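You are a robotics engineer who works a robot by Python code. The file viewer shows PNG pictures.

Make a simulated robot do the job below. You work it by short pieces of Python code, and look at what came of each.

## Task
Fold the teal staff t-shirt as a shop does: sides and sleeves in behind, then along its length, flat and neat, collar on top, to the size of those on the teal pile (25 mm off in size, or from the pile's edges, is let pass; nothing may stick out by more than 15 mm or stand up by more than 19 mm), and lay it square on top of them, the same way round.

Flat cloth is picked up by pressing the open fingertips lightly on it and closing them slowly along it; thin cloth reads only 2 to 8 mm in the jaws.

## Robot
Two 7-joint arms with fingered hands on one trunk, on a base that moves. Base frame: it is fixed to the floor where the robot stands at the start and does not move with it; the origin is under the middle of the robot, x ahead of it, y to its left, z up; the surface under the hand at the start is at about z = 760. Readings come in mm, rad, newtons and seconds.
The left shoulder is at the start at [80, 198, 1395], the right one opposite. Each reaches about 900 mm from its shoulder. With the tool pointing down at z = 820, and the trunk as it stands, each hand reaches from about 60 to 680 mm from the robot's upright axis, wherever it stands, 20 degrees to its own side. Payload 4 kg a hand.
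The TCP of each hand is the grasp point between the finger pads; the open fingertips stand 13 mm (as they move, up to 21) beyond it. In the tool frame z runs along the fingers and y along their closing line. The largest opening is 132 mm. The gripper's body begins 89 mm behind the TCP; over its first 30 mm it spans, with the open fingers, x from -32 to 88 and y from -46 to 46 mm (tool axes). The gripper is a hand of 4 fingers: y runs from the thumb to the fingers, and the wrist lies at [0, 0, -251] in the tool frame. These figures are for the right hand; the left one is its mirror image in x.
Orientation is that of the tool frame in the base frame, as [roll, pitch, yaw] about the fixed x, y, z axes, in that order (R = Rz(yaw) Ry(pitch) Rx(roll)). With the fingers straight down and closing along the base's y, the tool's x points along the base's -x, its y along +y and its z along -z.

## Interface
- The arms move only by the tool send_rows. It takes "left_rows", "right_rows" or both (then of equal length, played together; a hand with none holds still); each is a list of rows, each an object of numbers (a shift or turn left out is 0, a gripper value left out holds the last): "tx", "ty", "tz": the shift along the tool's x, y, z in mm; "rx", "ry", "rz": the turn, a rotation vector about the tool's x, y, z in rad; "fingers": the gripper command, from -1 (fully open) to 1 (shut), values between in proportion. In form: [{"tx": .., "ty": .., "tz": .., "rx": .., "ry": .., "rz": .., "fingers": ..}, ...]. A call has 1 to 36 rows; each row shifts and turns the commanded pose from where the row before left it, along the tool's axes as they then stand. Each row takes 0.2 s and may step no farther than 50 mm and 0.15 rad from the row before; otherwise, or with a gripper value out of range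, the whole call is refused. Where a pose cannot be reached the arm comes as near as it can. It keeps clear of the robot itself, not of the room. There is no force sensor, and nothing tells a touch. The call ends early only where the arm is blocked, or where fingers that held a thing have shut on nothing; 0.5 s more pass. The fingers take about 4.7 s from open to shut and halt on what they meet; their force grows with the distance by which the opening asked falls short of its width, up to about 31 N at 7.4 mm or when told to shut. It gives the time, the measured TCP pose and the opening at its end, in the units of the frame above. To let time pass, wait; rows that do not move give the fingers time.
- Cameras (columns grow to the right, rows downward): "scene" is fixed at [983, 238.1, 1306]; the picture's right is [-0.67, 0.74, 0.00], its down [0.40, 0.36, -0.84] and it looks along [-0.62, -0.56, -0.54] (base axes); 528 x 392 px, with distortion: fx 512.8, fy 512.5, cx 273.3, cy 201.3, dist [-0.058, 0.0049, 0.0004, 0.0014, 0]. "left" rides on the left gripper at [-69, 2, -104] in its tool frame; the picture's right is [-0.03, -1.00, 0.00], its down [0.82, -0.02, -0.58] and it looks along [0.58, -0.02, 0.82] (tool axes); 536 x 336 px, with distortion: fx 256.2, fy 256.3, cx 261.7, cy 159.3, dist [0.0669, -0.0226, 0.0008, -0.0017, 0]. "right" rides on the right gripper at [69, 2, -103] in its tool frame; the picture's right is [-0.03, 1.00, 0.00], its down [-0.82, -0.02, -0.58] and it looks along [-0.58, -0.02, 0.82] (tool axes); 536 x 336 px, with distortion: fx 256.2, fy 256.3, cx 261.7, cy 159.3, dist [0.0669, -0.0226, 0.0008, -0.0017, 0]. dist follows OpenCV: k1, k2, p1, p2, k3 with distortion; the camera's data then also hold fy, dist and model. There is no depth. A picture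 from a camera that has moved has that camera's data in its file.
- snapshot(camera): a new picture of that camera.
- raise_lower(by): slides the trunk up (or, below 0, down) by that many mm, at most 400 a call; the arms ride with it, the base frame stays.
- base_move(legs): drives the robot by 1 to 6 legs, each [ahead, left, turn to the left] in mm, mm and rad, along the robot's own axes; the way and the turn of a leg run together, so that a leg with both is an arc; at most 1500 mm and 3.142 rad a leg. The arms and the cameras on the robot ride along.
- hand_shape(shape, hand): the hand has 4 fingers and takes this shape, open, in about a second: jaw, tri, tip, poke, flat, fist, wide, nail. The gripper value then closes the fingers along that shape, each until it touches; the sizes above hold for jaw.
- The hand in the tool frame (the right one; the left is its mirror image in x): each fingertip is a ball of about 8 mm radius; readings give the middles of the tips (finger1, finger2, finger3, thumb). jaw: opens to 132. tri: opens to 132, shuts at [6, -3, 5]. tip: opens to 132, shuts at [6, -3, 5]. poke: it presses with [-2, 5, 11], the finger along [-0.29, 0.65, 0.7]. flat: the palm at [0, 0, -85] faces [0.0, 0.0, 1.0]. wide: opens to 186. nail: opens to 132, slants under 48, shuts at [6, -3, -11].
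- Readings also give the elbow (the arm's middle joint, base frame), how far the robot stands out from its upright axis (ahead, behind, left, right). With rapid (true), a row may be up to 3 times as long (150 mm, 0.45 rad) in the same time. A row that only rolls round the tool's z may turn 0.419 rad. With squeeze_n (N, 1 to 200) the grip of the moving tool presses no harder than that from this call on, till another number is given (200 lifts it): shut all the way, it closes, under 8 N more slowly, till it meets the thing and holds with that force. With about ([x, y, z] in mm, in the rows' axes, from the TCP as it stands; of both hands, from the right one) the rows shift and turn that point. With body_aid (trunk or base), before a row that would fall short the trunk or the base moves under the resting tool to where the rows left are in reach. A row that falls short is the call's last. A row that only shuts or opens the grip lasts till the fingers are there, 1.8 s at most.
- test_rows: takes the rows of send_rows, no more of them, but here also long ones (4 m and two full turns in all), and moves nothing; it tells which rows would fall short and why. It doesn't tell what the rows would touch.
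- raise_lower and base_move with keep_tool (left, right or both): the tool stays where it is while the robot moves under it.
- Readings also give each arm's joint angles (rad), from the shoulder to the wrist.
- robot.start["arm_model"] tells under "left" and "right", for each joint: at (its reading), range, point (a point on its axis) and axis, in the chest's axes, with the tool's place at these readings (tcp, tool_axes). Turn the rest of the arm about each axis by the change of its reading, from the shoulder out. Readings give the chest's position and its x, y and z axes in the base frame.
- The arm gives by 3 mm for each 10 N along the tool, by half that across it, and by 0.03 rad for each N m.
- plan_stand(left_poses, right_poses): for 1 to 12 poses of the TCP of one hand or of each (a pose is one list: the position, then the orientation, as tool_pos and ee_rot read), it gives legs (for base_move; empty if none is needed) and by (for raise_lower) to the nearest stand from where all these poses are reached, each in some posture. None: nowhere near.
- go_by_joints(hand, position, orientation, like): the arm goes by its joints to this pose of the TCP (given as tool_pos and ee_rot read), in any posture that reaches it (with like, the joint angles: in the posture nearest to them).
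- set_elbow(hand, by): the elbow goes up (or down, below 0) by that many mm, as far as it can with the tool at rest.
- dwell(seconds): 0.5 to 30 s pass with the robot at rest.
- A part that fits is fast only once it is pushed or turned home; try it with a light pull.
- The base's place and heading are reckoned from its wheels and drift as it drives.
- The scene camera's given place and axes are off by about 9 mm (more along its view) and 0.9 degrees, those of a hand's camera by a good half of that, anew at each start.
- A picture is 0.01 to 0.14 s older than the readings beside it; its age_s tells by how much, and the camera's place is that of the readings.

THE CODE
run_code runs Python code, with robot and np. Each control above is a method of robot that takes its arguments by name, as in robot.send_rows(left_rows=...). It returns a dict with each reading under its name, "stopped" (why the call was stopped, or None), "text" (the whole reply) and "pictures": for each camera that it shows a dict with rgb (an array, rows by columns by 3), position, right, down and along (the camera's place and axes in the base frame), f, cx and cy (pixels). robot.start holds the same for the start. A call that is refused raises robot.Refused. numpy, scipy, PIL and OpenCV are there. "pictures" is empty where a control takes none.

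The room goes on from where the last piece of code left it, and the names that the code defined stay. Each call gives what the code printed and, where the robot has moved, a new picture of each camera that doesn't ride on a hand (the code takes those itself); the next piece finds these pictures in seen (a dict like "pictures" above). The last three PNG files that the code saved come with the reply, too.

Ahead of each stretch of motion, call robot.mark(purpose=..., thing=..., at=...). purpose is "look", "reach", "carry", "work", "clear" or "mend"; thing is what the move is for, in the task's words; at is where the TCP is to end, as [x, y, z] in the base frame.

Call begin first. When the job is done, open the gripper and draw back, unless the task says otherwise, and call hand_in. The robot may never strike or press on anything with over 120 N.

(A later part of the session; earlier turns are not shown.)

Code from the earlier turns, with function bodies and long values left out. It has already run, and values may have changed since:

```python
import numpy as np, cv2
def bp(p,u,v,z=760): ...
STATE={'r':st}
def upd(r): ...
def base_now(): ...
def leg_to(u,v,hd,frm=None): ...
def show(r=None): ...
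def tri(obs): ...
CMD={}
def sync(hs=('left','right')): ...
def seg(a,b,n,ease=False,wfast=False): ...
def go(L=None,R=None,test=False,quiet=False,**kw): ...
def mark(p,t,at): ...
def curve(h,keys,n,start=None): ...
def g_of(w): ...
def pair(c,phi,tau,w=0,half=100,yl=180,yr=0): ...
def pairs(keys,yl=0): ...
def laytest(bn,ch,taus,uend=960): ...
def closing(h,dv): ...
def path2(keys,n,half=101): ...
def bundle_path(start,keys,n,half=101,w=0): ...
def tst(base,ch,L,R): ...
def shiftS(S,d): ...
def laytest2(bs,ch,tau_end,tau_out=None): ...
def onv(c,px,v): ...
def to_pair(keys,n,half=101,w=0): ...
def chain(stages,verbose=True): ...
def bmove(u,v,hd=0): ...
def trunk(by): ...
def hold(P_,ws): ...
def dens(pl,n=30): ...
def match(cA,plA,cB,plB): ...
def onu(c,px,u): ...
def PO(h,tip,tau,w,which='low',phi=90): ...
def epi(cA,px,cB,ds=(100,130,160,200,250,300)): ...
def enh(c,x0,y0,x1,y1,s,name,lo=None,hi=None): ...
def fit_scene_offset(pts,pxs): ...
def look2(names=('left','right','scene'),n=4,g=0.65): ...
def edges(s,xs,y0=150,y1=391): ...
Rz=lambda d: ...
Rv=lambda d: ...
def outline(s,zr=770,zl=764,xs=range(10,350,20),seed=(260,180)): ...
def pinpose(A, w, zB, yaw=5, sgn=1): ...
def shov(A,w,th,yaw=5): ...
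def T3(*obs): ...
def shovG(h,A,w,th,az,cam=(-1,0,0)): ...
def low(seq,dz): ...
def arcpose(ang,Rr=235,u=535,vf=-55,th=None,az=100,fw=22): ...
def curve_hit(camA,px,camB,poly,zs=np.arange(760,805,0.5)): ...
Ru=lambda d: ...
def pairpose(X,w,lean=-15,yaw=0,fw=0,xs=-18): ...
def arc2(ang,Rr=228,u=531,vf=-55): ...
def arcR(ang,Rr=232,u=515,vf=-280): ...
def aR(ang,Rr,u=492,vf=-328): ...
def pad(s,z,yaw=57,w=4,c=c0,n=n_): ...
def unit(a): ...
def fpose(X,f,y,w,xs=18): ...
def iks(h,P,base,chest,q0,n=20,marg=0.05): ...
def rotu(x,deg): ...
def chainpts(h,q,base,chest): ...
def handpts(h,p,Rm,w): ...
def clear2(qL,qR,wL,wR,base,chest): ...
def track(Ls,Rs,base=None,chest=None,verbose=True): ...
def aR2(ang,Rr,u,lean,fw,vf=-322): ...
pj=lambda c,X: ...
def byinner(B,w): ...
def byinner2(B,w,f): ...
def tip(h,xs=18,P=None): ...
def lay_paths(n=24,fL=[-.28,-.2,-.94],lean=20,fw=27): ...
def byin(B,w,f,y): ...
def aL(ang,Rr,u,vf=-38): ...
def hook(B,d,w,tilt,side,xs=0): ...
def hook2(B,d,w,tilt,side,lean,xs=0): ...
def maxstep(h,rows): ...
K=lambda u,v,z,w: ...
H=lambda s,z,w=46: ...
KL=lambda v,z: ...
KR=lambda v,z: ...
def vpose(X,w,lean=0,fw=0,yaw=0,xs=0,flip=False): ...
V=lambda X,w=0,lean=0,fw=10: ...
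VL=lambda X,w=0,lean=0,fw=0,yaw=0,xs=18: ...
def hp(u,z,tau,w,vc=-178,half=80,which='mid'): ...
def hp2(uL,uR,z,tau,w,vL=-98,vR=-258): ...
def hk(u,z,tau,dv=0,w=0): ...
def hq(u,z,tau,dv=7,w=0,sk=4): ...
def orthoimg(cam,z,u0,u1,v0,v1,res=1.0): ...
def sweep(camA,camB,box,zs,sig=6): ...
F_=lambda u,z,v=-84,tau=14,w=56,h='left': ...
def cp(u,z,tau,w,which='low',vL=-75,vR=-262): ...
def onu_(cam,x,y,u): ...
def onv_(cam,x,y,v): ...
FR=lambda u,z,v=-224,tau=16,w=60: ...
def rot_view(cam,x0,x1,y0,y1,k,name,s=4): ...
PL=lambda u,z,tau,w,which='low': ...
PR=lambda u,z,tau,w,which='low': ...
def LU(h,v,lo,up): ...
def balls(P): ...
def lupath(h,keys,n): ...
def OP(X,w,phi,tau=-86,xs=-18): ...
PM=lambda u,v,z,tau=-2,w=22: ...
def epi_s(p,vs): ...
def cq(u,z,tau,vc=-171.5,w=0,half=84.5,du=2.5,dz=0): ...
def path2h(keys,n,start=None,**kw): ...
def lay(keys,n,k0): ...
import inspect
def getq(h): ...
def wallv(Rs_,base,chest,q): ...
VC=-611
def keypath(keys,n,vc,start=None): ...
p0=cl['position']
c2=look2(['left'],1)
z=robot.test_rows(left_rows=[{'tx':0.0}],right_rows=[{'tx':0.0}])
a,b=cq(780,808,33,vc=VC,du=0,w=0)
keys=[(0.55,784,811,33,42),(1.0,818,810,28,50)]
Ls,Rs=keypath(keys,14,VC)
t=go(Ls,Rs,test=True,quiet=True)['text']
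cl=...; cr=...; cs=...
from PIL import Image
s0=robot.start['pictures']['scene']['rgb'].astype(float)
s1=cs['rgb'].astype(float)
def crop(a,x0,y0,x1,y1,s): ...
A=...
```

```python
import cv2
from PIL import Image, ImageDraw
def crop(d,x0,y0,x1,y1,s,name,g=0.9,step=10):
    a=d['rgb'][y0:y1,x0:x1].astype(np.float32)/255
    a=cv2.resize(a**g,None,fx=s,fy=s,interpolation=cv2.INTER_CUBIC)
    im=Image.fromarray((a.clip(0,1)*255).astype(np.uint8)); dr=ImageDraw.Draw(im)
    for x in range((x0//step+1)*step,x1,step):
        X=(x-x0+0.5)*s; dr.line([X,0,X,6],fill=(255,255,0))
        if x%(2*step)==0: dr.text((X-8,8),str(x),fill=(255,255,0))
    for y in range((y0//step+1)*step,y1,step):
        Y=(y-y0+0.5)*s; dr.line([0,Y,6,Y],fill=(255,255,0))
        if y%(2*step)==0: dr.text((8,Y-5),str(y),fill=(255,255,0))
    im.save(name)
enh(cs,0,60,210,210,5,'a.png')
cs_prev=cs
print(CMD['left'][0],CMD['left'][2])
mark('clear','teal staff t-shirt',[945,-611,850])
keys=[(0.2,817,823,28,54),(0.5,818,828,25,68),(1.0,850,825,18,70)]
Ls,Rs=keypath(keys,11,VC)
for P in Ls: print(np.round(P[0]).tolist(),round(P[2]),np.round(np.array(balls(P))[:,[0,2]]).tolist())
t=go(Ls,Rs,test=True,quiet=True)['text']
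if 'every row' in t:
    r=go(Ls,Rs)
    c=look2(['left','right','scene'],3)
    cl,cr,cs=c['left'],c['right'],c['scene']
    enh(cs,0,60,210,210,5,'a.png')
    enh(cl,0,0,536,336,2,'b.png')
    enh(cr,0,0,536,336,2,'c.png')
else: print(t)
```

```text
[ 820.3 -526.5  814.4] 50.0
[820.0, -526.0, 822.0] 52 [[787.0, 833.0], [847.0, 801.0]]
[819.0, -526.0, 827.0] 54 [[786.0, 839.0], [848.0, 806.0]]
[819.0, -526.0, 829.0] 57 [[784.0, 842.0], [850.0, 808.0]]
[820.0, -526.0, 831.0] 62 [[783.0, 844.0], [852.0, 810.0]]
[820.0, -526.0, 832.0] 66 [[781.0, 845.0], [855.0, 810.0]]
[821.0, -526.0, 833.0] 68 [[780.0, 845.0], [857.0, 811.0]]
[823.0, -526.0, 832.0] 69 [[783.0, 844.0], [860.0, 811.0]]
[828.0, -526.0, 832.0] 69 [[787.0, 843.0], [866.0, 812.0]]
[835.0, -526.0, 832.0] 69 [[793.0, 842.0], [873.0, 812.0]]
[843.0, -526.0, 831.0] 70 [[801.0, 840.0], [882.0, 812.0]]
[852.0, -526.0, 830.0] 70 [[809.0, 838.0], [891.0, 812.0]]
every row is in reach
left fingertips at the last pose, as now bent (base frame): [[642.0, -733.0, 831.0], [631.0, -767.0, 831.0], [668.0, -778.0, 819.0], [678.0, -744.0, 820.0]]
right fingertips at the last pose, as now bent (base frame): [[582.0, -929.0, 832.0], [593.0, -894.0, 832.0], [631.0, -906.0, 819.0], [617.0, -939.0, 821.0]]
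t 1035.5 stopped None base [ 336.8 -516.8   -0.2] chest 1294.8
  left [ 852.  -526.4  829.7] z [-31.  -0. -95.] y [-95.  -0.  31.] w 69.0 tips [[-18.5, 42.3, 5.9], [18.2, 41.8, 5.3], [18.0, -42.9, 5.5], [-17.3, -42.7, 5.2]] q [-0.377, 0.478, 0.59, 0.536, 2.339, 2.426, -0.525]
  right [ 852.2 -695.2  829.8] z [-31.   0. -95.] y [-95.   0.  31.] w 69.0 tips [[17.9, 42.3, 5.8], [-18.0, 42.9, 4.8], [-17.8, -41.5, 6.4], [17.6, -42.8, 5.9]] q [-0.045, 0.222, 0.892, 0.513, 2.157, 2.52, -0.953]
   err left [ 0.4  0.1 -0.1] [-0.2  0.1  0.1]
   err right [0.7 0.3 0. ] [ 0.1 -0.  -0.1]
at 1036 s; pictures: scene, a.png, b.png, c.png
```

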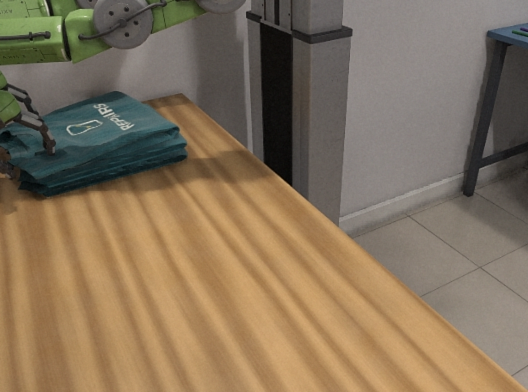

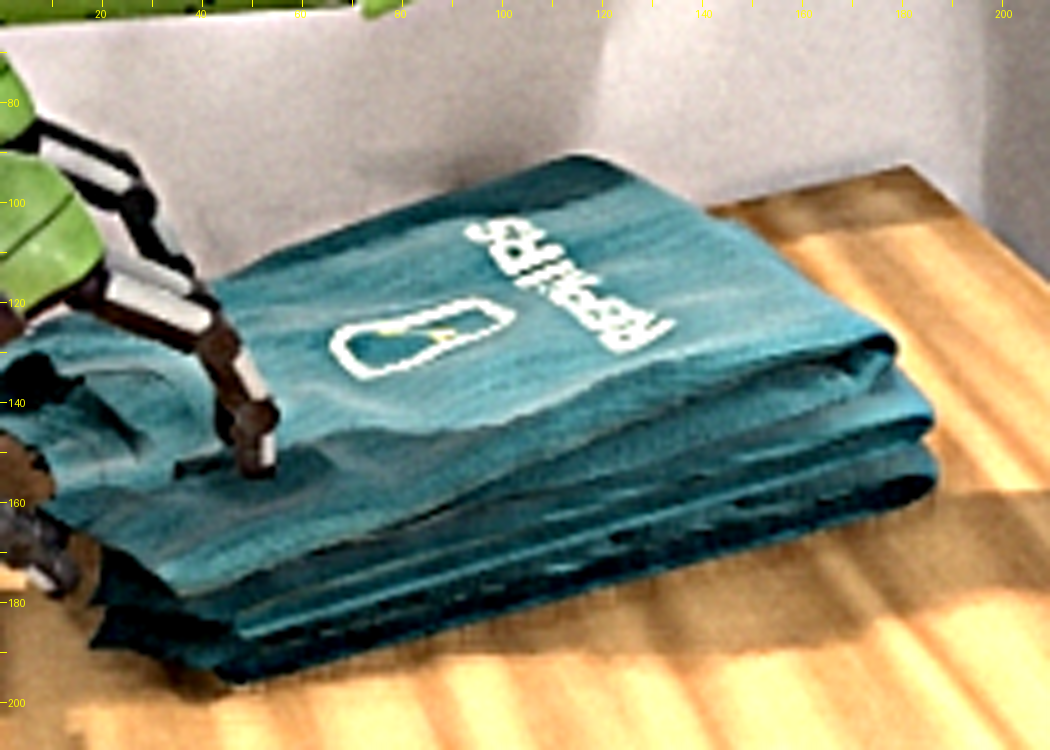

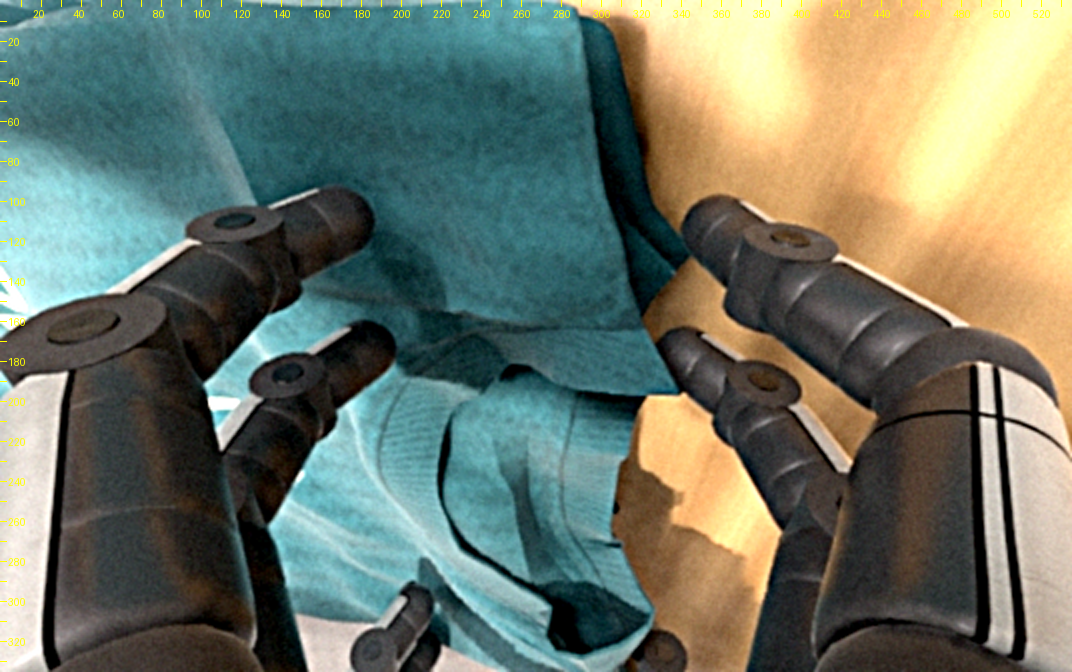

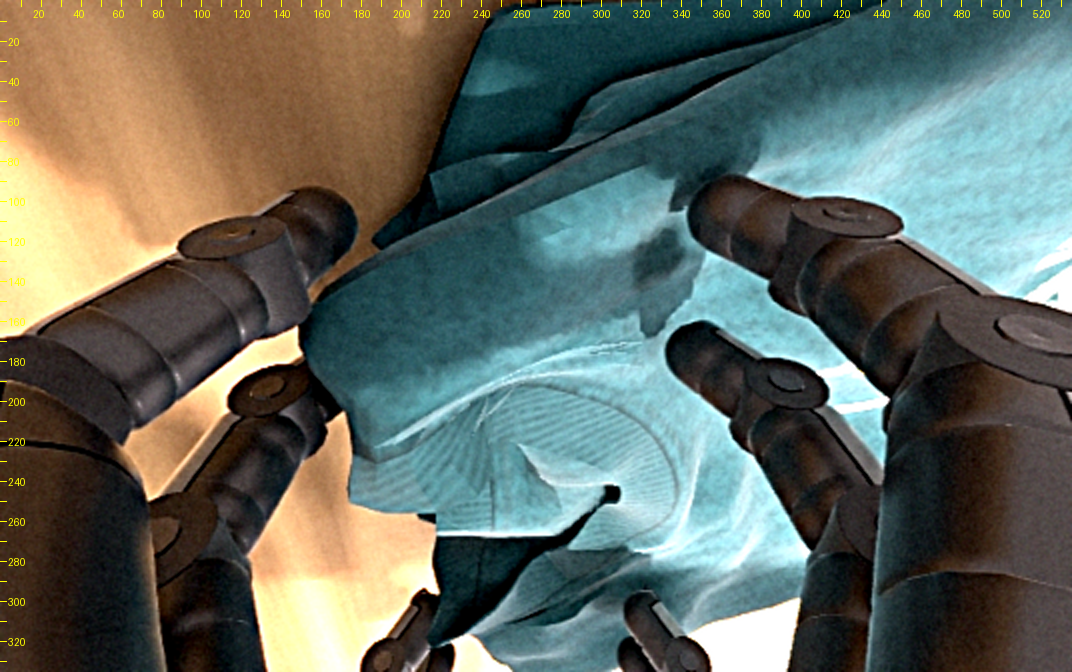

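```python
keys=[(0.35,890,823,12,70),(0.7,932,826,10,70),(1.0,925,880,6,70)]
Ls,Rs=keypath(keys,16,VC)
t=go(Ls,Rs,test=True,quiet=True)['text']
if 'every row' in t:
    r=go(Ls,Rs)
    c=look2(['left','right','scene'],3)
    cl,cr,cs=c['left'],c['right'],c['scene']
    enh(cs,0,60,210,210,5,'a.png')
    enh(cl,0,0,536,336,2,'b.png')
    enh(cr,0,0,536,336,2,'c.png')
else: print(t)
```

```text
every row is in reach
left fingertips at the last pose, as now bent (base frame): [[692.0, -748.0, 884.0], [681.0, -782.0, 884.0], [762.0, -808.0, 875.0], [773.0, -773.0, 875.0]]
right fingertips at the last pose, as now bent (base frame): [[631.0, -944.0, 883.0], [641.0, -909.0, 884.0], [722.0, -934.0, 874.0], [711.0, -969.0, 874.0]]
t 1039.4 stopped None base [ 336.7 -516.8   -0.2] chest 1294.8
  left [ 926.  -526.2  884.3] z [-10.  -0. -99.] y [-99.   0.  10.] w 69.0 tips [[-18.2, 43.1, 5.1], [18.2, 41.8, 5.3], [18.0, -42.9, 5.5], [-17.3, -42.7, 5.2]] q [-0.363, 0.588, 0.562, 0.593, 2.325, 2.323, -0.48]
  right [ 926.1 -695.9  884.3] z [-11.   0. -99.] y [-99.   0.  11.] w 69.4 tips [[18.2, 42.5, 6.6], [-18.0, 42.9, 4.8], [-17.8, -41.5, 6.4], [17.6, -42.8, 5.9]] q [-0.044, 0.354, 0.824, 0.607, 2.22, 2.421, -0.883]
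   err left [ 0.5  0.3 -0.7] [-0.1 -0.1 -0. ]
   err right [ 0.6 -0.4 -0.7] [ 0.   0.1 -0.1]
at 1039 s; pictures: scene, a.png, b.png, c.png
```

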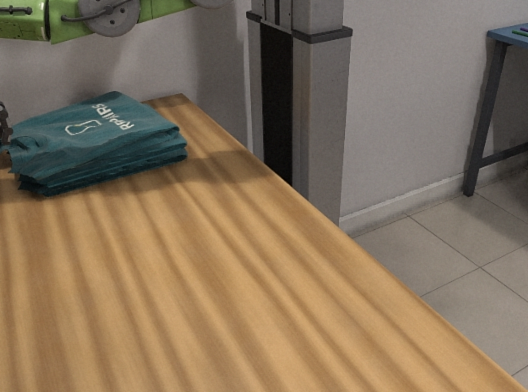

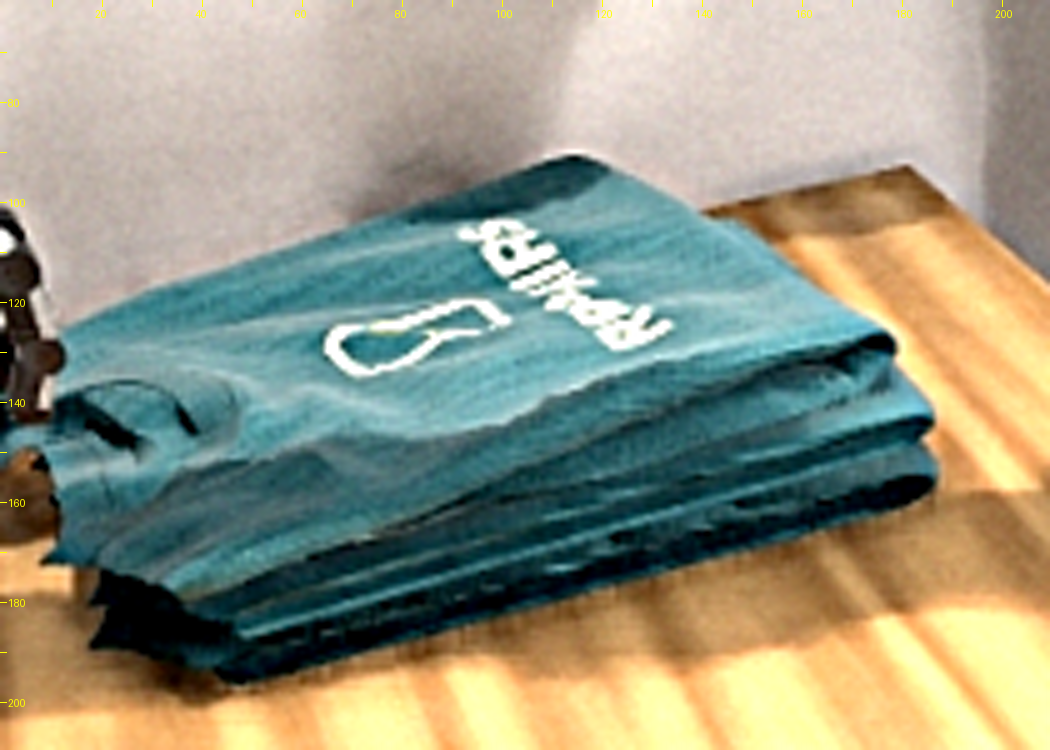

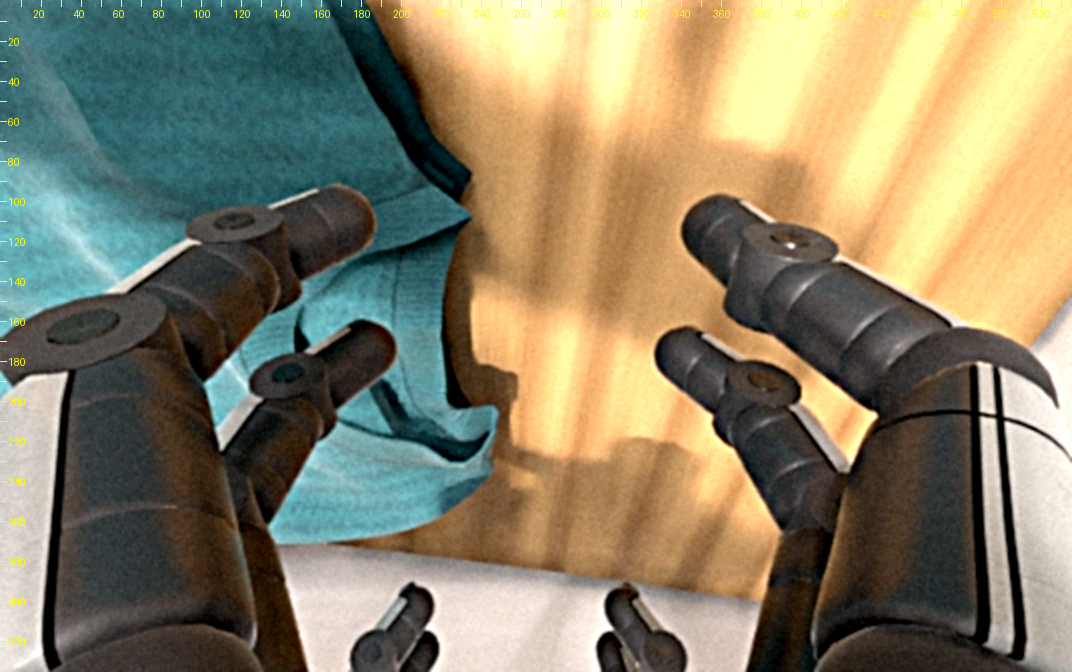

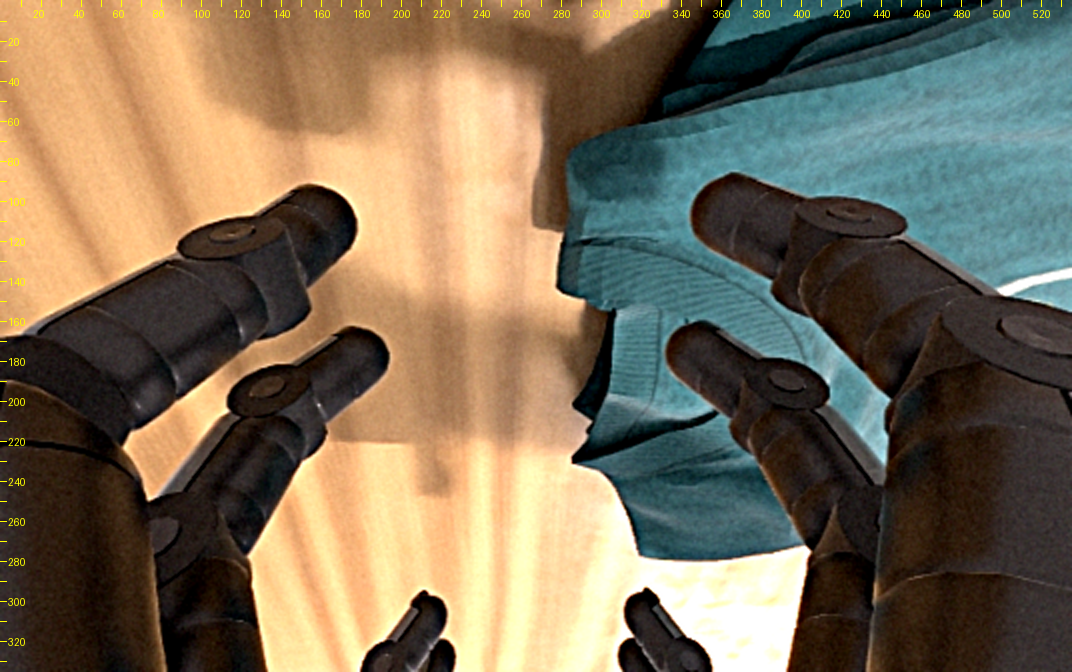

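```python
print('L neck',tri([(cl,(234,107)),(cr,(286,229))]))
print('R neck',tri([(cl,(247,203)),(cr,(279,143))]))
for p in [(284,75),(300,66),(350,52),(400,38),(480,14),(279,130),(292,148),(306,155),(332,48),(400,20),(430,12),(320,277),(312,245)]:
    print(p,[np.round(bp(cr,p[0],p[1],z)).tolist() for z in (800,810,820)])
enh(cr,250,0,500,180,4,'a.png')
enh(cl,110,60,290,290,4,'b.png')
o1=orthoimg(cl,808,700,960,-790,-440); o2=orthoimg(cr,808,700,960,-790,-440)
print(type(o1),getattr(o1,'shape',None))
```

```text
L neck (array([ 895.9, -539.9,  806.1]), [0.6, 0.6])
R neck (array([ 904.1, -645.4,  801.8]), [0.6, 0.6])
(284, 75) [[902.0, -701.0, 800.0], [904.0, -704.0, 810.0], [905.0, -708.0, 820.0]]
(300, 66) [[890.0, -707.0, 800.0], [893.0, -710.0, 810.0], [895.0, -713.0, 820.0]]
(350, 52) [[856.0, -714.0, 800.0], [860.0, -716.0, 810.0], [865.0, -719.0, 820.0]]
(400, 38) [[823.0, -721.0, 800.0], [829.0, -723.0, 810.0], [835.0, -725.0, 820.0]]
(480, 14) [[772.0, -732.0, 800.0], [781.0, -734.0, 810.0], [790.0, -735.0, 820.0]]
(279, 130) [[905.0, -657.0, 800.0], [906.0, -663.0, 810.0], [908.0, -668.0, 820.0]]
(292, 148) [[893.0, -638.0, 800.0], [895.0, -645.0, 810.0], [898.0, -652.0, 820.0]]
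(306, 155) [[880.0, -630.0, 800.0], [883.0, -637.0, 810.0], [886.0, -644.0, 820.0]]
(332, 48) [[869.0, -717.0, 800.0], [873.0, -720.0, 810.0], [876.0, -722.0, 820.0]]
(400, 20) [[826.0, -732.0, 800.0], [832.0, -733.0, 810.0], [838.0, -735.0, 820.0]]
(430, 12) [[807.0, -735.0, 800.0], [814.0, -736.0, 810.0], [821.0, -738.0, 820.0]]
(320, 277) [[846.0, -429.0, 800.0], [851.0, -447.0, 810.0], [856.0, -466.0, 820.0]]
(312, 245) [[863.0, -499.0, 800.0], [867.0, -514.0, 810.0], [871.0, -528.0, 820.0]]
<class 'numpy.ndarray'> (350, 260, 3)
at 1039 s; pictures: a.png, b.png
```

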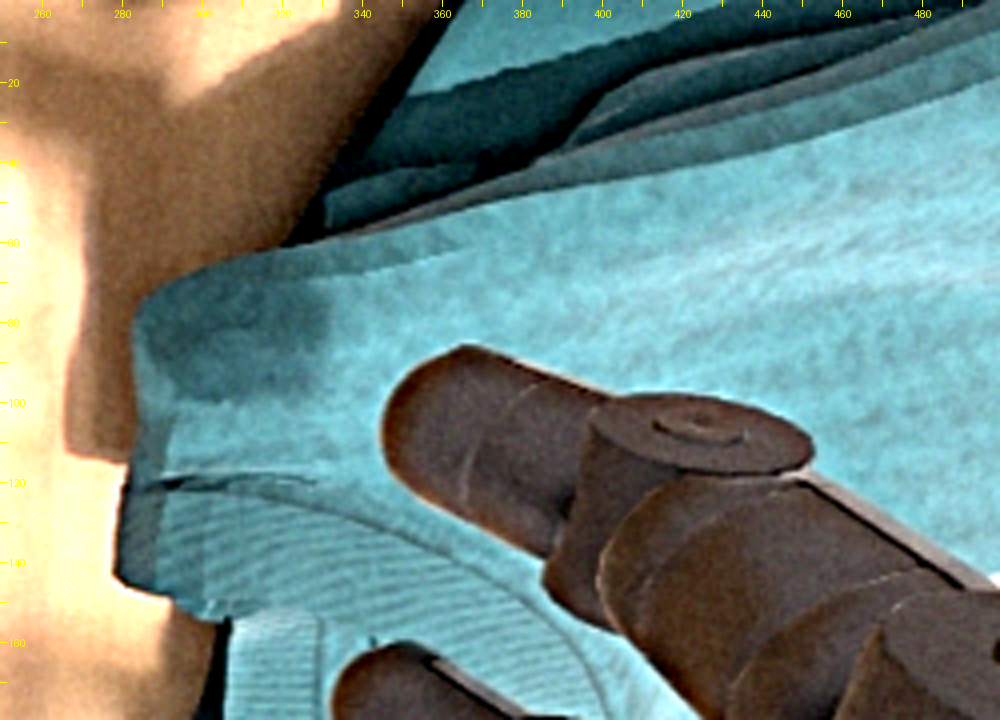

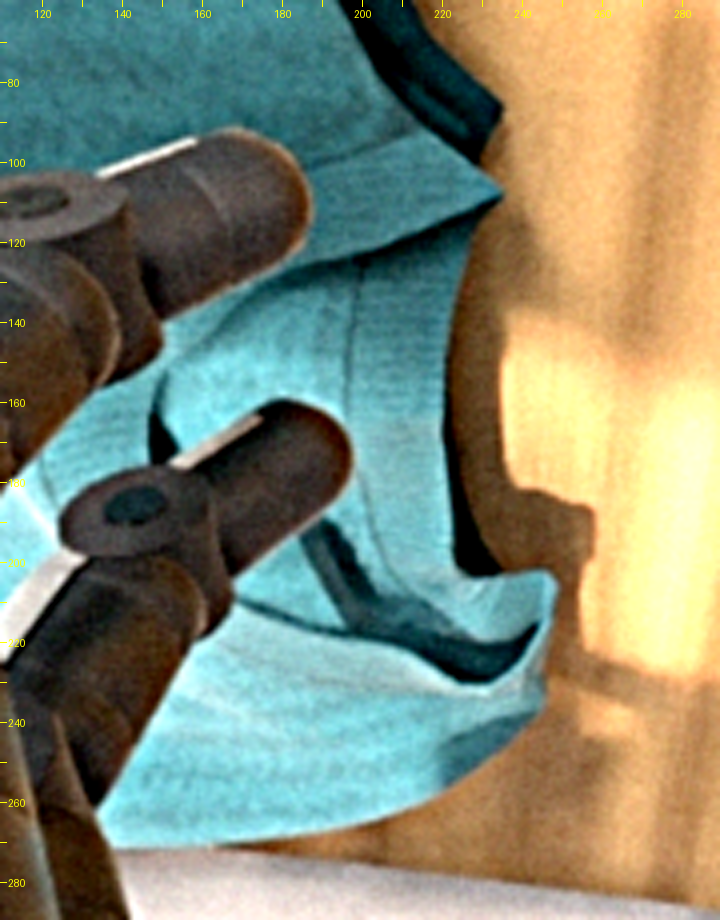

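```python
mark('mend','teal staff t-shirt',[720,-611,1000])
keys=[(1.0,915,1000,0,120)]
Ls,Rs=keypath(keys,10,VC)
t=go(Ls,Rs,test=True,quiet=True)['text']
if 'every row' in t:
    r=go(Ls,Rs,quiet=True)
    c=look2(['left','right'],3); clA,crA=c['left'],c['right']
    r=upd(robot.base_move(legs=[leg_to(140,-517,0)])); sync()
    show()
    c=look2(['left','right','scene'],4)
    cl,cr,cs=c['left'],c['right'],c['scene']
else: print(t)
```

```text
every row is in reach
left fingertips at the last pose, as now bent (base frame): [[681.0, -745.0, 1000.0], [672.0, -779.0, 1000.0], [753.0, -805.0, 1000.0], [763.0, -770.0, 1000.0]]
right fingertips at the last pose, as now bent (base frame): [[621.0, -940.0, 999.0], [631.0, -906.0, 1000.0], [712.0, -931.0, 999.0], [702.0, -966.0, 999.0]]
t 1044.3 stopped None base [ 139.5 -516.7   -0.7] chest 1297.0
  left [ 719.7 -526.4 1005.4] z [   0.    0. -100.] y [-100.   -0.   -0.] w 120.4 tips [[-18.5, 67.6, 5.6], [17.9, 68.2, 5.3], [17.6, -68.7, 5.2], [-18.0, -67.9, 5.2]] q [-0.389, 0.436, 1.042, 0.517, 2.04, 2.642, -0.702]
  right [ 719.  -695.1 1005. ] z [  -0.    0. -100.] y [-100.    1.    0.] w 117.3 tips [[18.1, 67.7, 5.0], [-17.9, 68.1, 5.5], [-18.6, -68.0, 4.9], [18.4, -67.6, 4.6]] q [-0.047, 0.206, 1.332, 0.461, 2.028, 2.658, -1.068]
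at 1044 s; pictures: scene, left.png, right.png, scene.png
```

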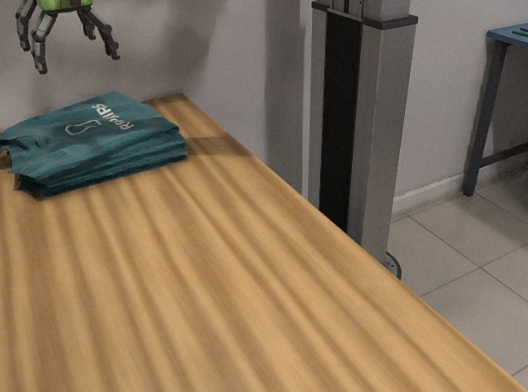

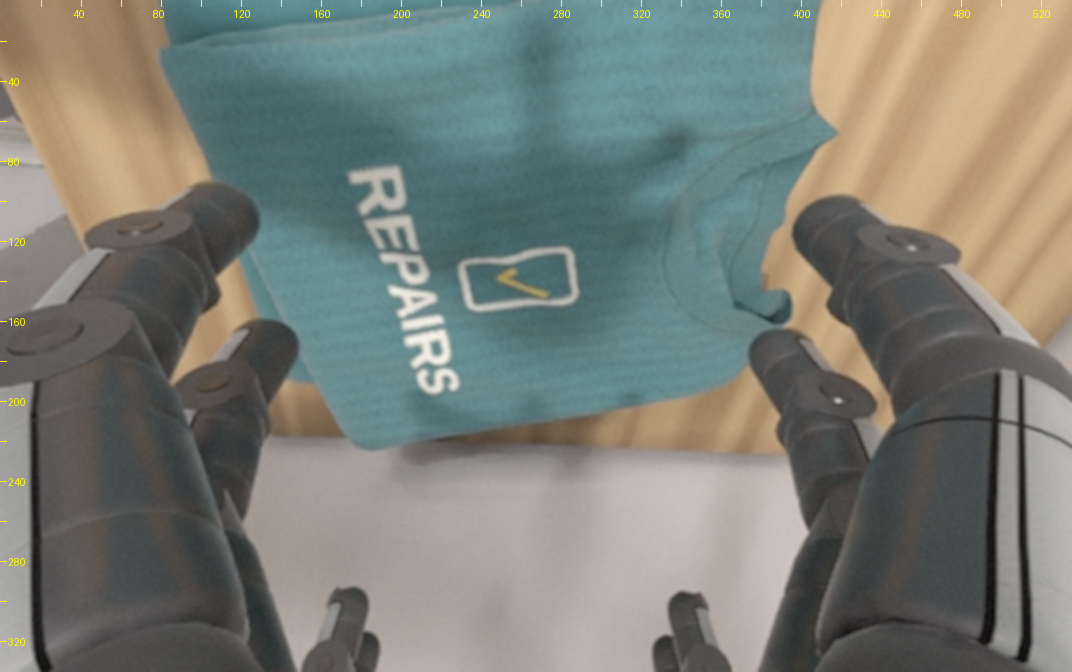

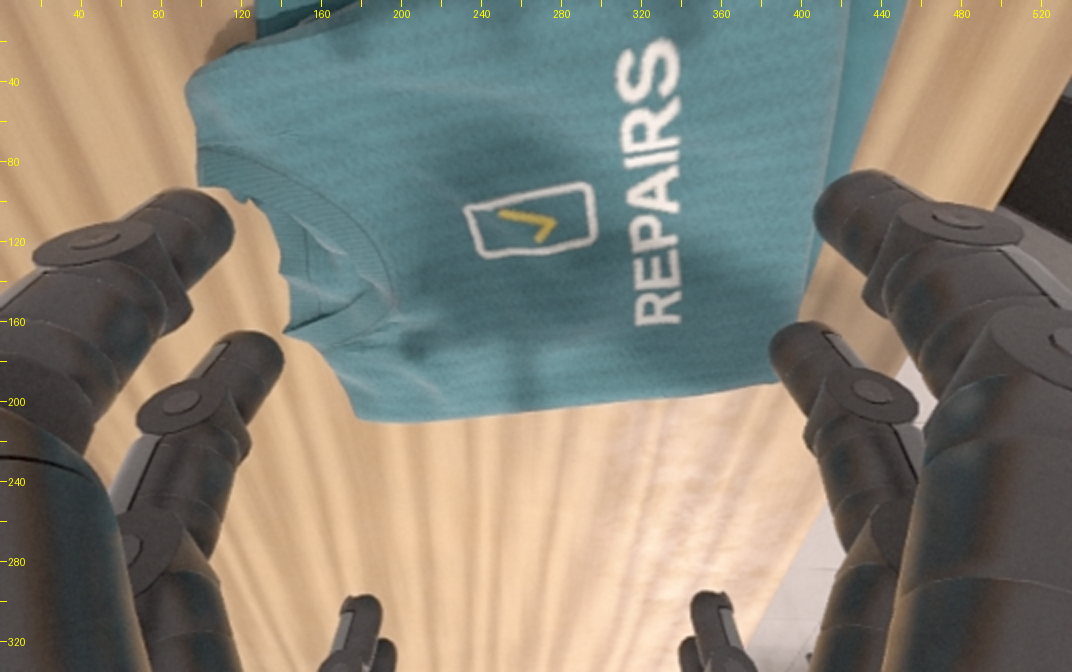

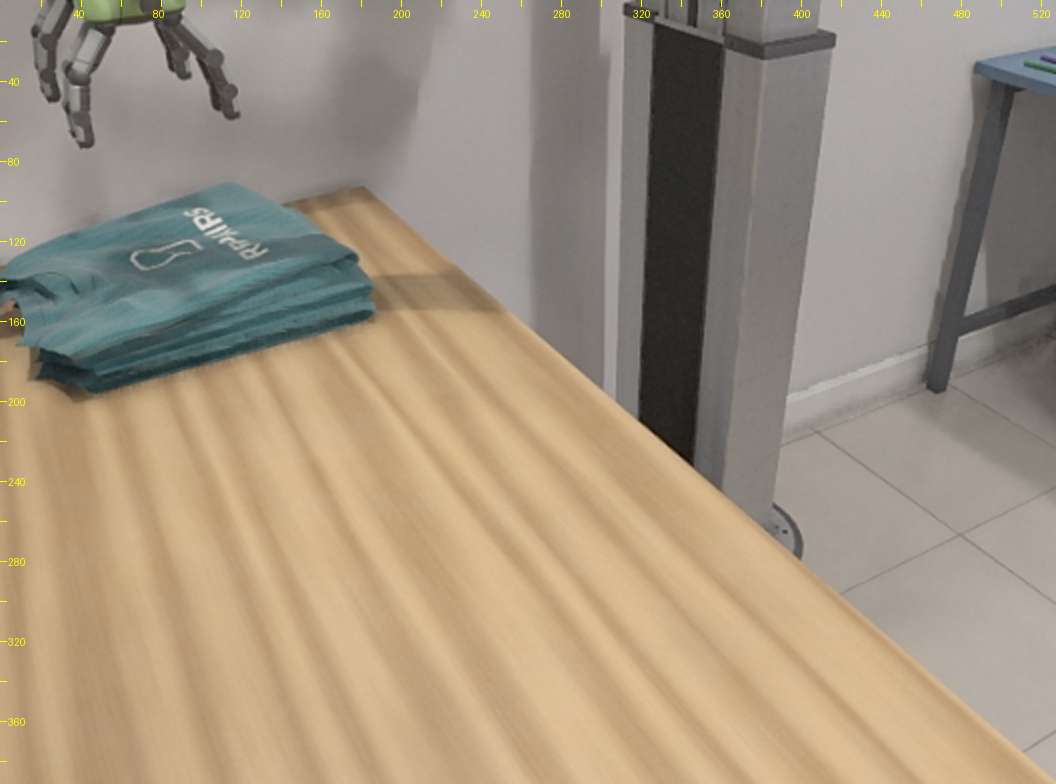

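```python
def ortho2(cams,z,name,box=(470,940,-810,-410),s=2):
    u0,u1,v0,v1=box
    ims=[]
    for cam in cams:
        o=orthoimg(cam,z,u0,u1,v0,v1,res=1.0)
        ims.append(o)
    return ims
o=ortho2([cl,cr],822,'a.png')
print(o[0].shape,o[0].dtype,o[0].max())
import matplotlib
matplotlib.use('Agg')
import matplotlib.pyplot as plt
```

```text
(400, 470, 3) uint8 242
Traceback (most recent call last):
  File "code452", line 10, in <module>
    import matplotlib
ModuleNotFoundError: No module named 'matplotlib'
at 1044 s; pictures: none, as the robot has not moved
```

```python
def myortho(cam,z,box=(470,940,-810,-410),s=2):
    u0,u1,v0,v1=box
    U,V=np.meshgrid(np.arange(u0,u1,1/s),np.arange(v1,v0,-1/s))
    P=np.stack([U,V,np.full_like(U,z) if np.isscalar(z) else z],-1)
    d=P-np.array(cam['position'])
    X=d@np.array(cam['right']);Y=d@np.array(cam['down']);Z=d@np.array(cam['along'])
    x=X/Z;y=Y/Z
    k1,k2,p1,p2,k3=cam['dist']; r2=x*x+y*y
    f=1+k1*r2+k2*r2*r2+k3*r2**3
    xd=x*f+2*p1*x*y+p2*(r2+2*x*x); yd=y*f+p1*(r2+2*y*y)+2*p2*x*y
    mx=(cam['f']*xd+cam['cx']).astype(np.float32); my=(cam.get('fy',cam['f'])*yd+cam['cy']).astype(np.float32)
    bad=(Z<=0)|(r2>2.2); mx[bad]=-10
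    return cv2.remap(cam['rgb'],mx,my,cv2.INTER_CUBIC)
def gridimg(a,box=(470,940,-810,-410),s=2,rect=None):
    u0,u1,v0,v1=box
    a=a.astype(np.float32); lo,hi=np.percentile(a[a.sum(-1)>0],[1,99]); a=(np.clip((a-lo)/(hi-lo),0,1)*255).astype(np.uint8)
    im=Image.fromarray(a); dr=ImageDraw.Draw(im)
    for u in range((u0//20+1)*20,u1,20):
        dr.line([(u-u0)*s,0,(u-u0)*s,6],fill=(255,255,0)); 
        if u%40==0: dr.text(((u-u0)*s-8,8),str(u),fill=(255,255,0))
    for v in range((v0//20+1)*20,v1,20):
        dr.line([0,(v1-v)*s,6,(v1-v)*s],fill=(255,255,0))
        if v%40==0: dr.text((8,(v1-v)*s-5),str(v),fill=(255,255,0))
    if rect is not None:
        pts=[((u-u0)*s,(v1-v)*s) for u,v in rect]; dr.line(pts+[pts[0]],fill=(255,0,0))
    return im
PILE=[(524,-470),(856,-470),(862,-520),(882,-535),(866,-608),(884,-681),(862,-696),(856,-746),(524,-746)]
gridimg(myortho(cl,820),rect=PILE).save('a.png'); gridimg(myortho(cr,820),rect=PILE).save('b.png')
for nm,a,b in [('R top-left',(173,85),(339,161)),('R bottom',(199,83),(317,162)),('box1',(228,130),(297,120)),('box2',(233,155),(294,90)),('box3',(287,149),(231,102)),('box4',(284,123),(241,127)),('Lneck',(417,65),(142,165)),('Rneck',(393,145),(99,92)),('foldL',(80,25),(388,190))]:
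    print(nm,tri([(cl,a),(cr,b)]))
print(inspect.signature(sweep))
```

```text
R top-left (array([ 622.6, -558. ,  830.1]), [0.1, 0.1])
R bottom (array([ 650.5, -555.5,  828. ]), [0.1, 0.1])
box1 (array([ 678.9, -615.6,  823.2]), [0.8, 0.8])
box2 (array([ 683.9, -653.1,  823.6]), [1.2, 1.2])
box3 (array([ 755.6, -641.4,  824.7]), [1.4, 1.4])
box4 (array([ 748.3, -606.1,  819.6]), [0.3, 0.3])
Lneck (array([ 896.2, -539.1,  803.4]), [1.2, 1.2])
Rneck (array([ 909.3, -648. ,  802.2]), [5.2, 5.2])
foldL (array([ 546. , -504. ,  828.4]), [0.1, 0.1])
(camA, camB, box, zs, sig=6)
at 1044 s; pictures: a.png, b.png
```

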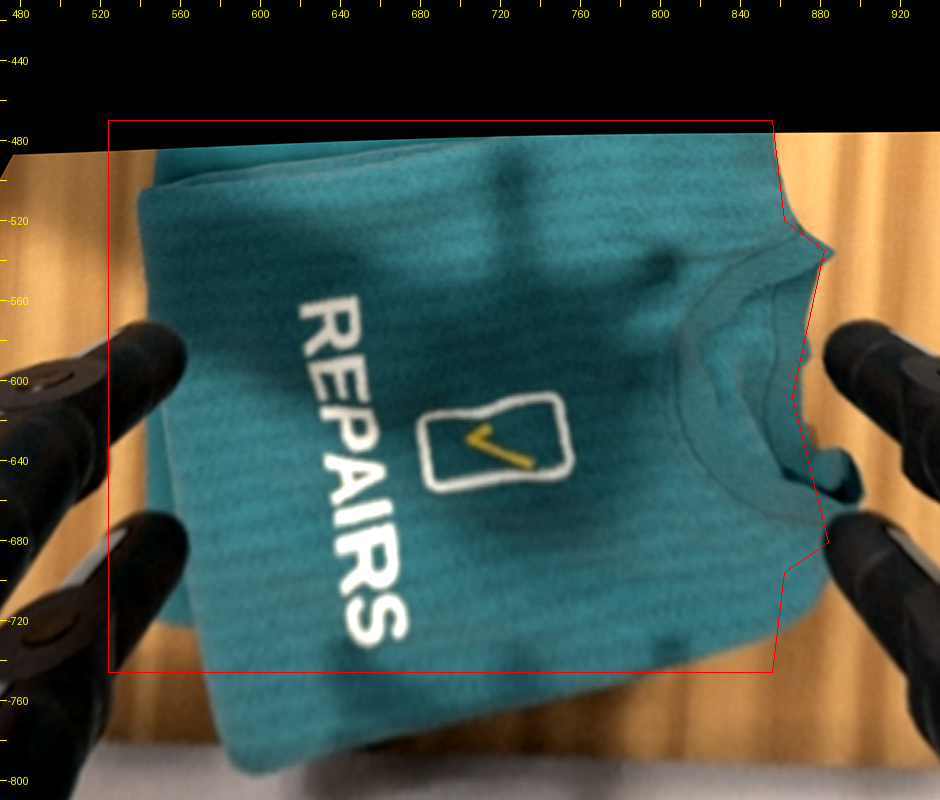

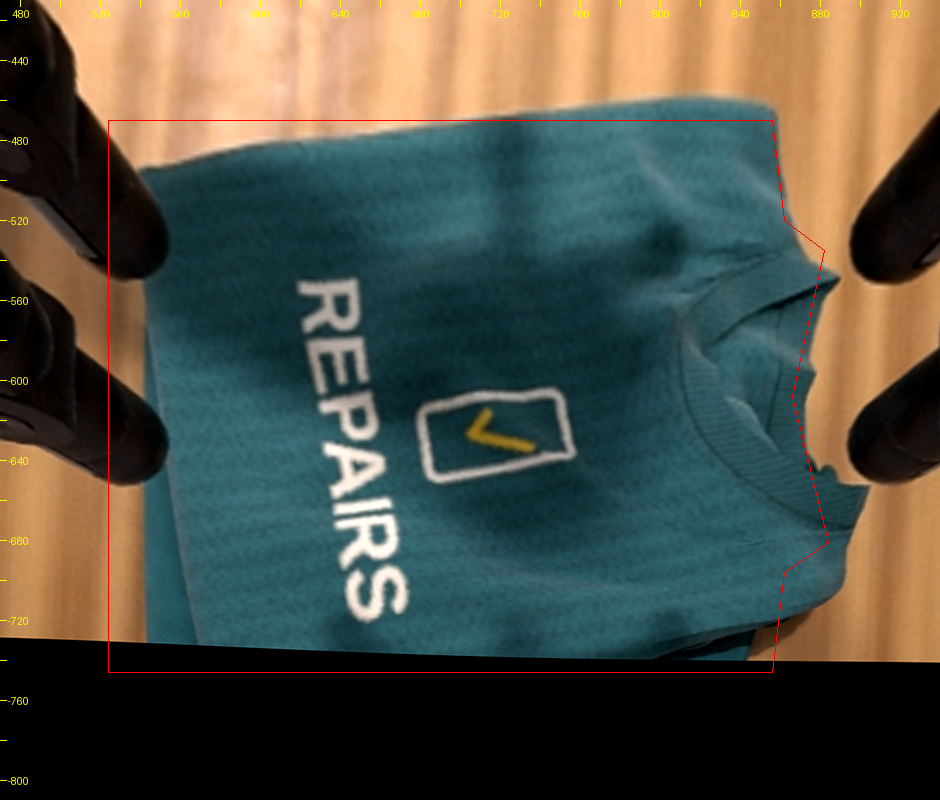

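```python
from scipy.spatial.transform import Rotation as Rot
R0L=cq(600,900,0,du=0)[0][1]; R0R=cq(600,900,0,du=0)[1][1]
def VP(h,u,v,zball,yaw,w,tau=0):
    R0=cq(600,900,tau,du=0)[0 if h=='left' else 1][1]
    R=Rot.from_euler('z',yaw,degrees=True).as_matrix()@R0
    return (np.array([u,v,zball],float)-5*R[:,2],R,w)
def kk(t,P): return (t,P[0],P[1],P[2])
sync()
A_L,A_R=(584,-540),(608,-707); B_L,B_R=(569,-508),(569,-677)
Ls=curve('left',[kk(0.75,VP('left',*A_L,870,8,20)),kk(1,VP('left',*A_L,846,8,20))],20)
Rs=curve('right',[kk(0.75,VP('right',*A_R,870,8,20)),kk(1,VP('right',*A_R,846,8,20))],20)
L2=Ls+seg(Ls[-1],VP('left',*A_L,820,8,20),3,False); R2=Rs+seg(Rs[-1],VP('right',*A_R,820,8,20),3,False)
L2=L2+seg(L2[-1],VP('left',*B_L,820,0,20),8,False); R2=R2+seg(R2[-1],VP('right',*B_R,820,0,20),8,False)
print(go(L2,R2,test=True,quiet=True)['text'][:50])
print(min(x[4][0] for x in track(L2[::3],R2[::3],verbose=False)))
res,q=wallv(R2[::3],base_now(),1297,np.array(STATE['r']['right_joint angles'])); print(res[-4:])
```

```text
every row is in reach
left fingertips at the last pose, as now bent (base frame): [[333.0, -617.0, 819.0], [323.0, -651.0, 818.0], [453.0, -692.0, 819.0], [463.0, -657.0, 819.0]]
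right fingertips at the last pose, as now bent (base frame): [[273.0, -813.0, 819.0], [284.0, -778.0, 819.0], [413.0, -819.0, 819.0], [403.0, -853.0, 819.0]]
every row is in reach
left fingertips at the last 
58
[(0.0, -771, [-0.03, -0.36, 1.17, 0.99, 2.33, 2.26, -0.93]), (0.0, -772, [-0.05, -0.4, 1.16, 1.03, 2.34, 2.24, -0.87]), (0.0, -775, [-0.08, -0.45, 1.17, 1.08, 2.33, 2.26, -0.79]), (0.0, -778, [-0.12, -0.51, 1.17, 1.14, 2.32, 2.27, -0.71])]
at 1044 s; pictures: scene
```

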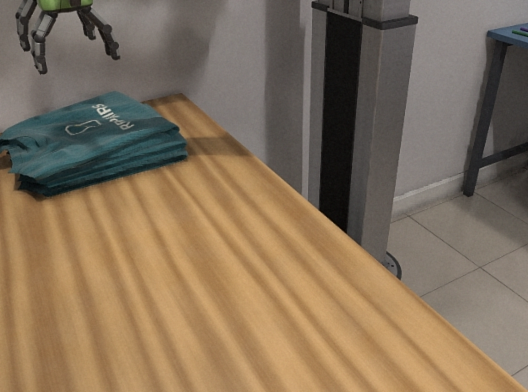

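```python
mark('mend','teal staff t-shirt',[569,-592,825])
r=go(Ls,Rs)
c=look2(['left','right','scene'],3)
cl1,cr1,cs1=c['left'],c['right'],c['scene']
box=(480,700,-800,-440)
a=gridimg(myortho(cl1,824,box,2),box,2,rect=PILE); b=gridimg(myortho(cr1,824,box,2),box,2,rect=PILE)
Image.fromarray(np.hstack([np.array(a),np.array(b)])).save('a.png')
```

```text
t 1048.6 stopped None base [ 139.7 -516.7   -0.7] chest 1297.0
  left [ 584.8 -539.7  850.3] z [  -0.    0. -100.] y [-99. -14.   0.] w 20.1 tips [[-18.5, 18.5, 4.9], [18.3, 16.3, 5.2], [17.7, -17.9, 5.2], [-17.7, -18.3, 5.6]] q [-0.545, -0.14, 0.929, 1.112, 2.194, 2.447, -0.257]
  right [ 608.6 -706.5  850.2] z [  -1.    0. -100.] y [-99. -14.   1.] w 19.7 tips [[18.1, 18.1, 4.5], [-18.4, 18.1, 4.9], [-17.8, -17.8, 5.4], [17.8, -18.2, 4.6]] q [-0.028, -0.407, 1.243, 1.0, 2.281, 2.33, -0.981]
   err left [ 0.8  0.3 -0.7] [ 0.2  0.1 -0.1]
   err right [ 0.6  0.5 -0.8] [0.2 0.3 0. ]
at 1049 s; pictures: scene, right.png, scene.png, a.png
```

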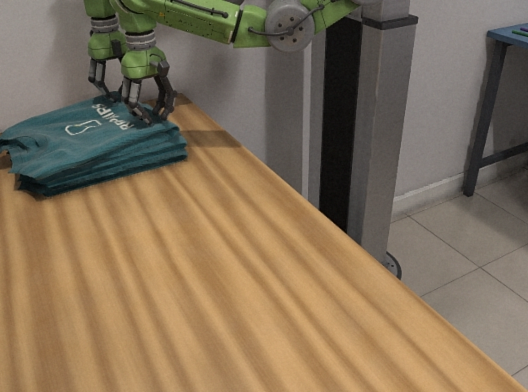

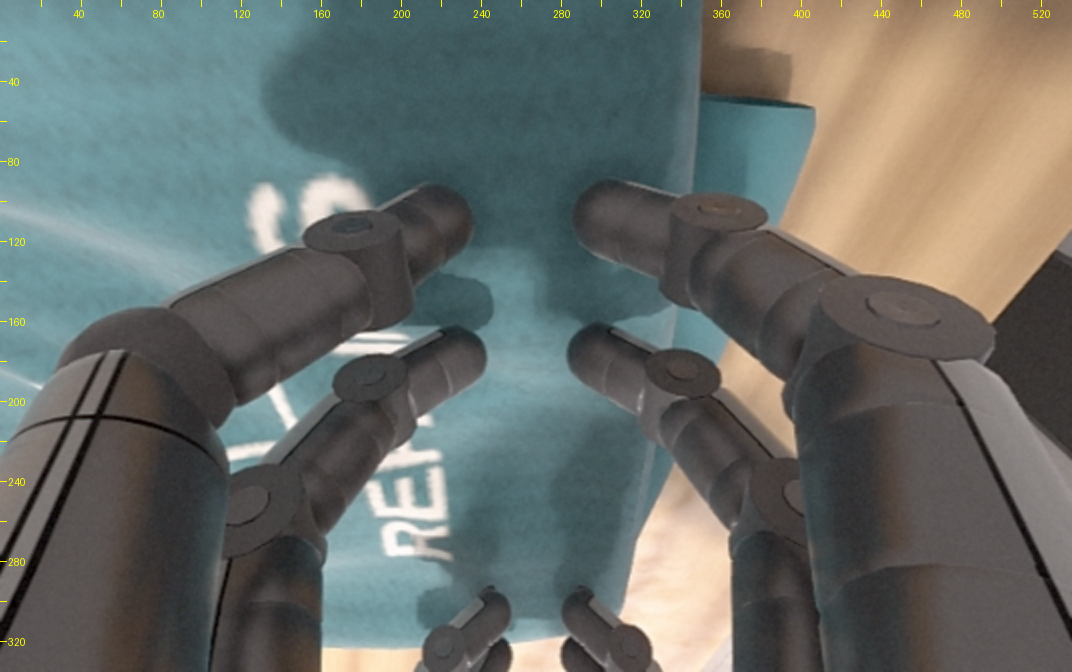

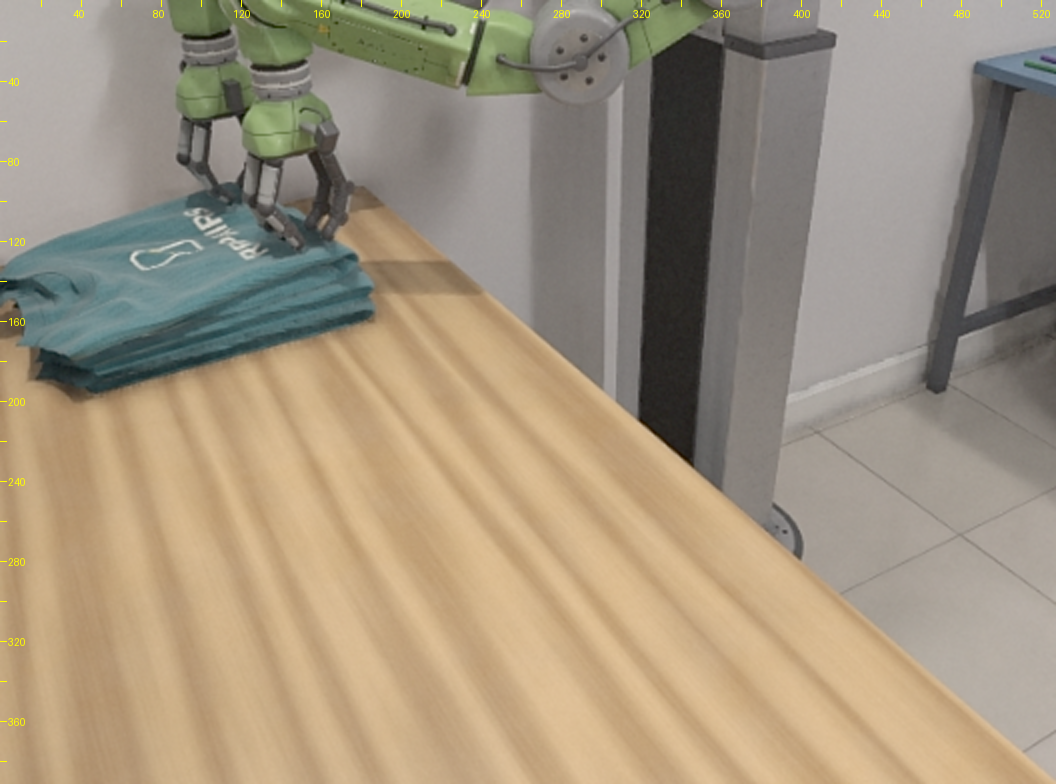

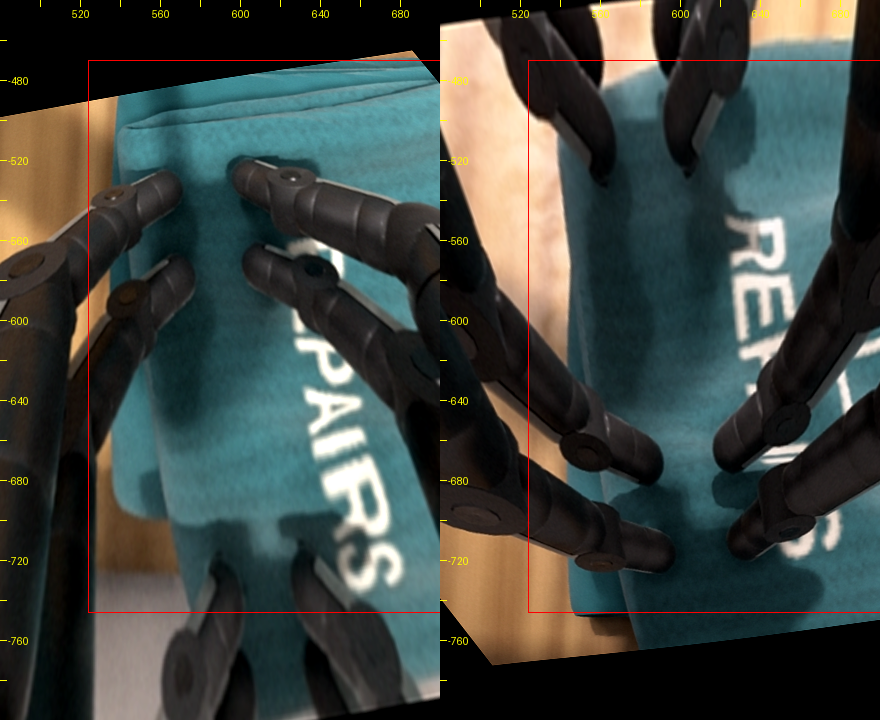

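```python
print('pile right corner',np.round(bp(cr1,406,54,795),1),np.round(bp(cr1,360,178,795),1))
Ls=seg(CMD['left'],VP('left',*A_L,823,8,20),6,True); Rs=seg(CMD['right'],VP('right',*A_R,823,8,20),6,True)
r=go(Ls,Rs)
c=look2(['left','right','scene'],3)
cl1,cr1,cs1=c['left'],c['right'],c['scene']
enh(cs1,80,70,210,180,7,'a.png')
enh(cl1,0,0,536,336,2,'b.png'); enh(cr1,0,0,536,336,2,'c.png')
```

```text
pile right corner [ 531.8 -742.1  795. ] [ 526.1 -651.7  795. ]
t 1050.3 stopped None base [ 139.7 -516.7   -0.7] chest 1297.0
  left [ 584.7 -539.4  827.9] z [  -0.    0. -100.] y [-99. -14.   0.] w 20.1 tips [[-18.5, 18.5, 4.9], [18.3, 16.3, 5.2], [17.7, -17.9, 5.2], [-17.7, -18.3, 5.6]] q [-0.543, -0.122, 0.848, 1.129, 2.257, 2.361, -0.195]
  right [ 609.2 -707.   828. ] z [  -1.    0. -100.] y [-99. -14.   1.] w 19.7 tips [[18.1, 18.1, 4.5], [-18.0, 15.9, 5.5], [-17.8, -17.8, 5.4], [17.8, -18.2, 4.6]] q [-0.026, -0.382, 1.168, 1.009, 2.332, 2.255, -0.932]
   err left [ 0.7  0.6 -0.1] [ 0.2  0.1 -0.1]
   err right [ 1.2 -0.   0. ] [0.1 0.3 0. ]
at 1050 s; pictures: scene, a.png, b.png, c.png
```

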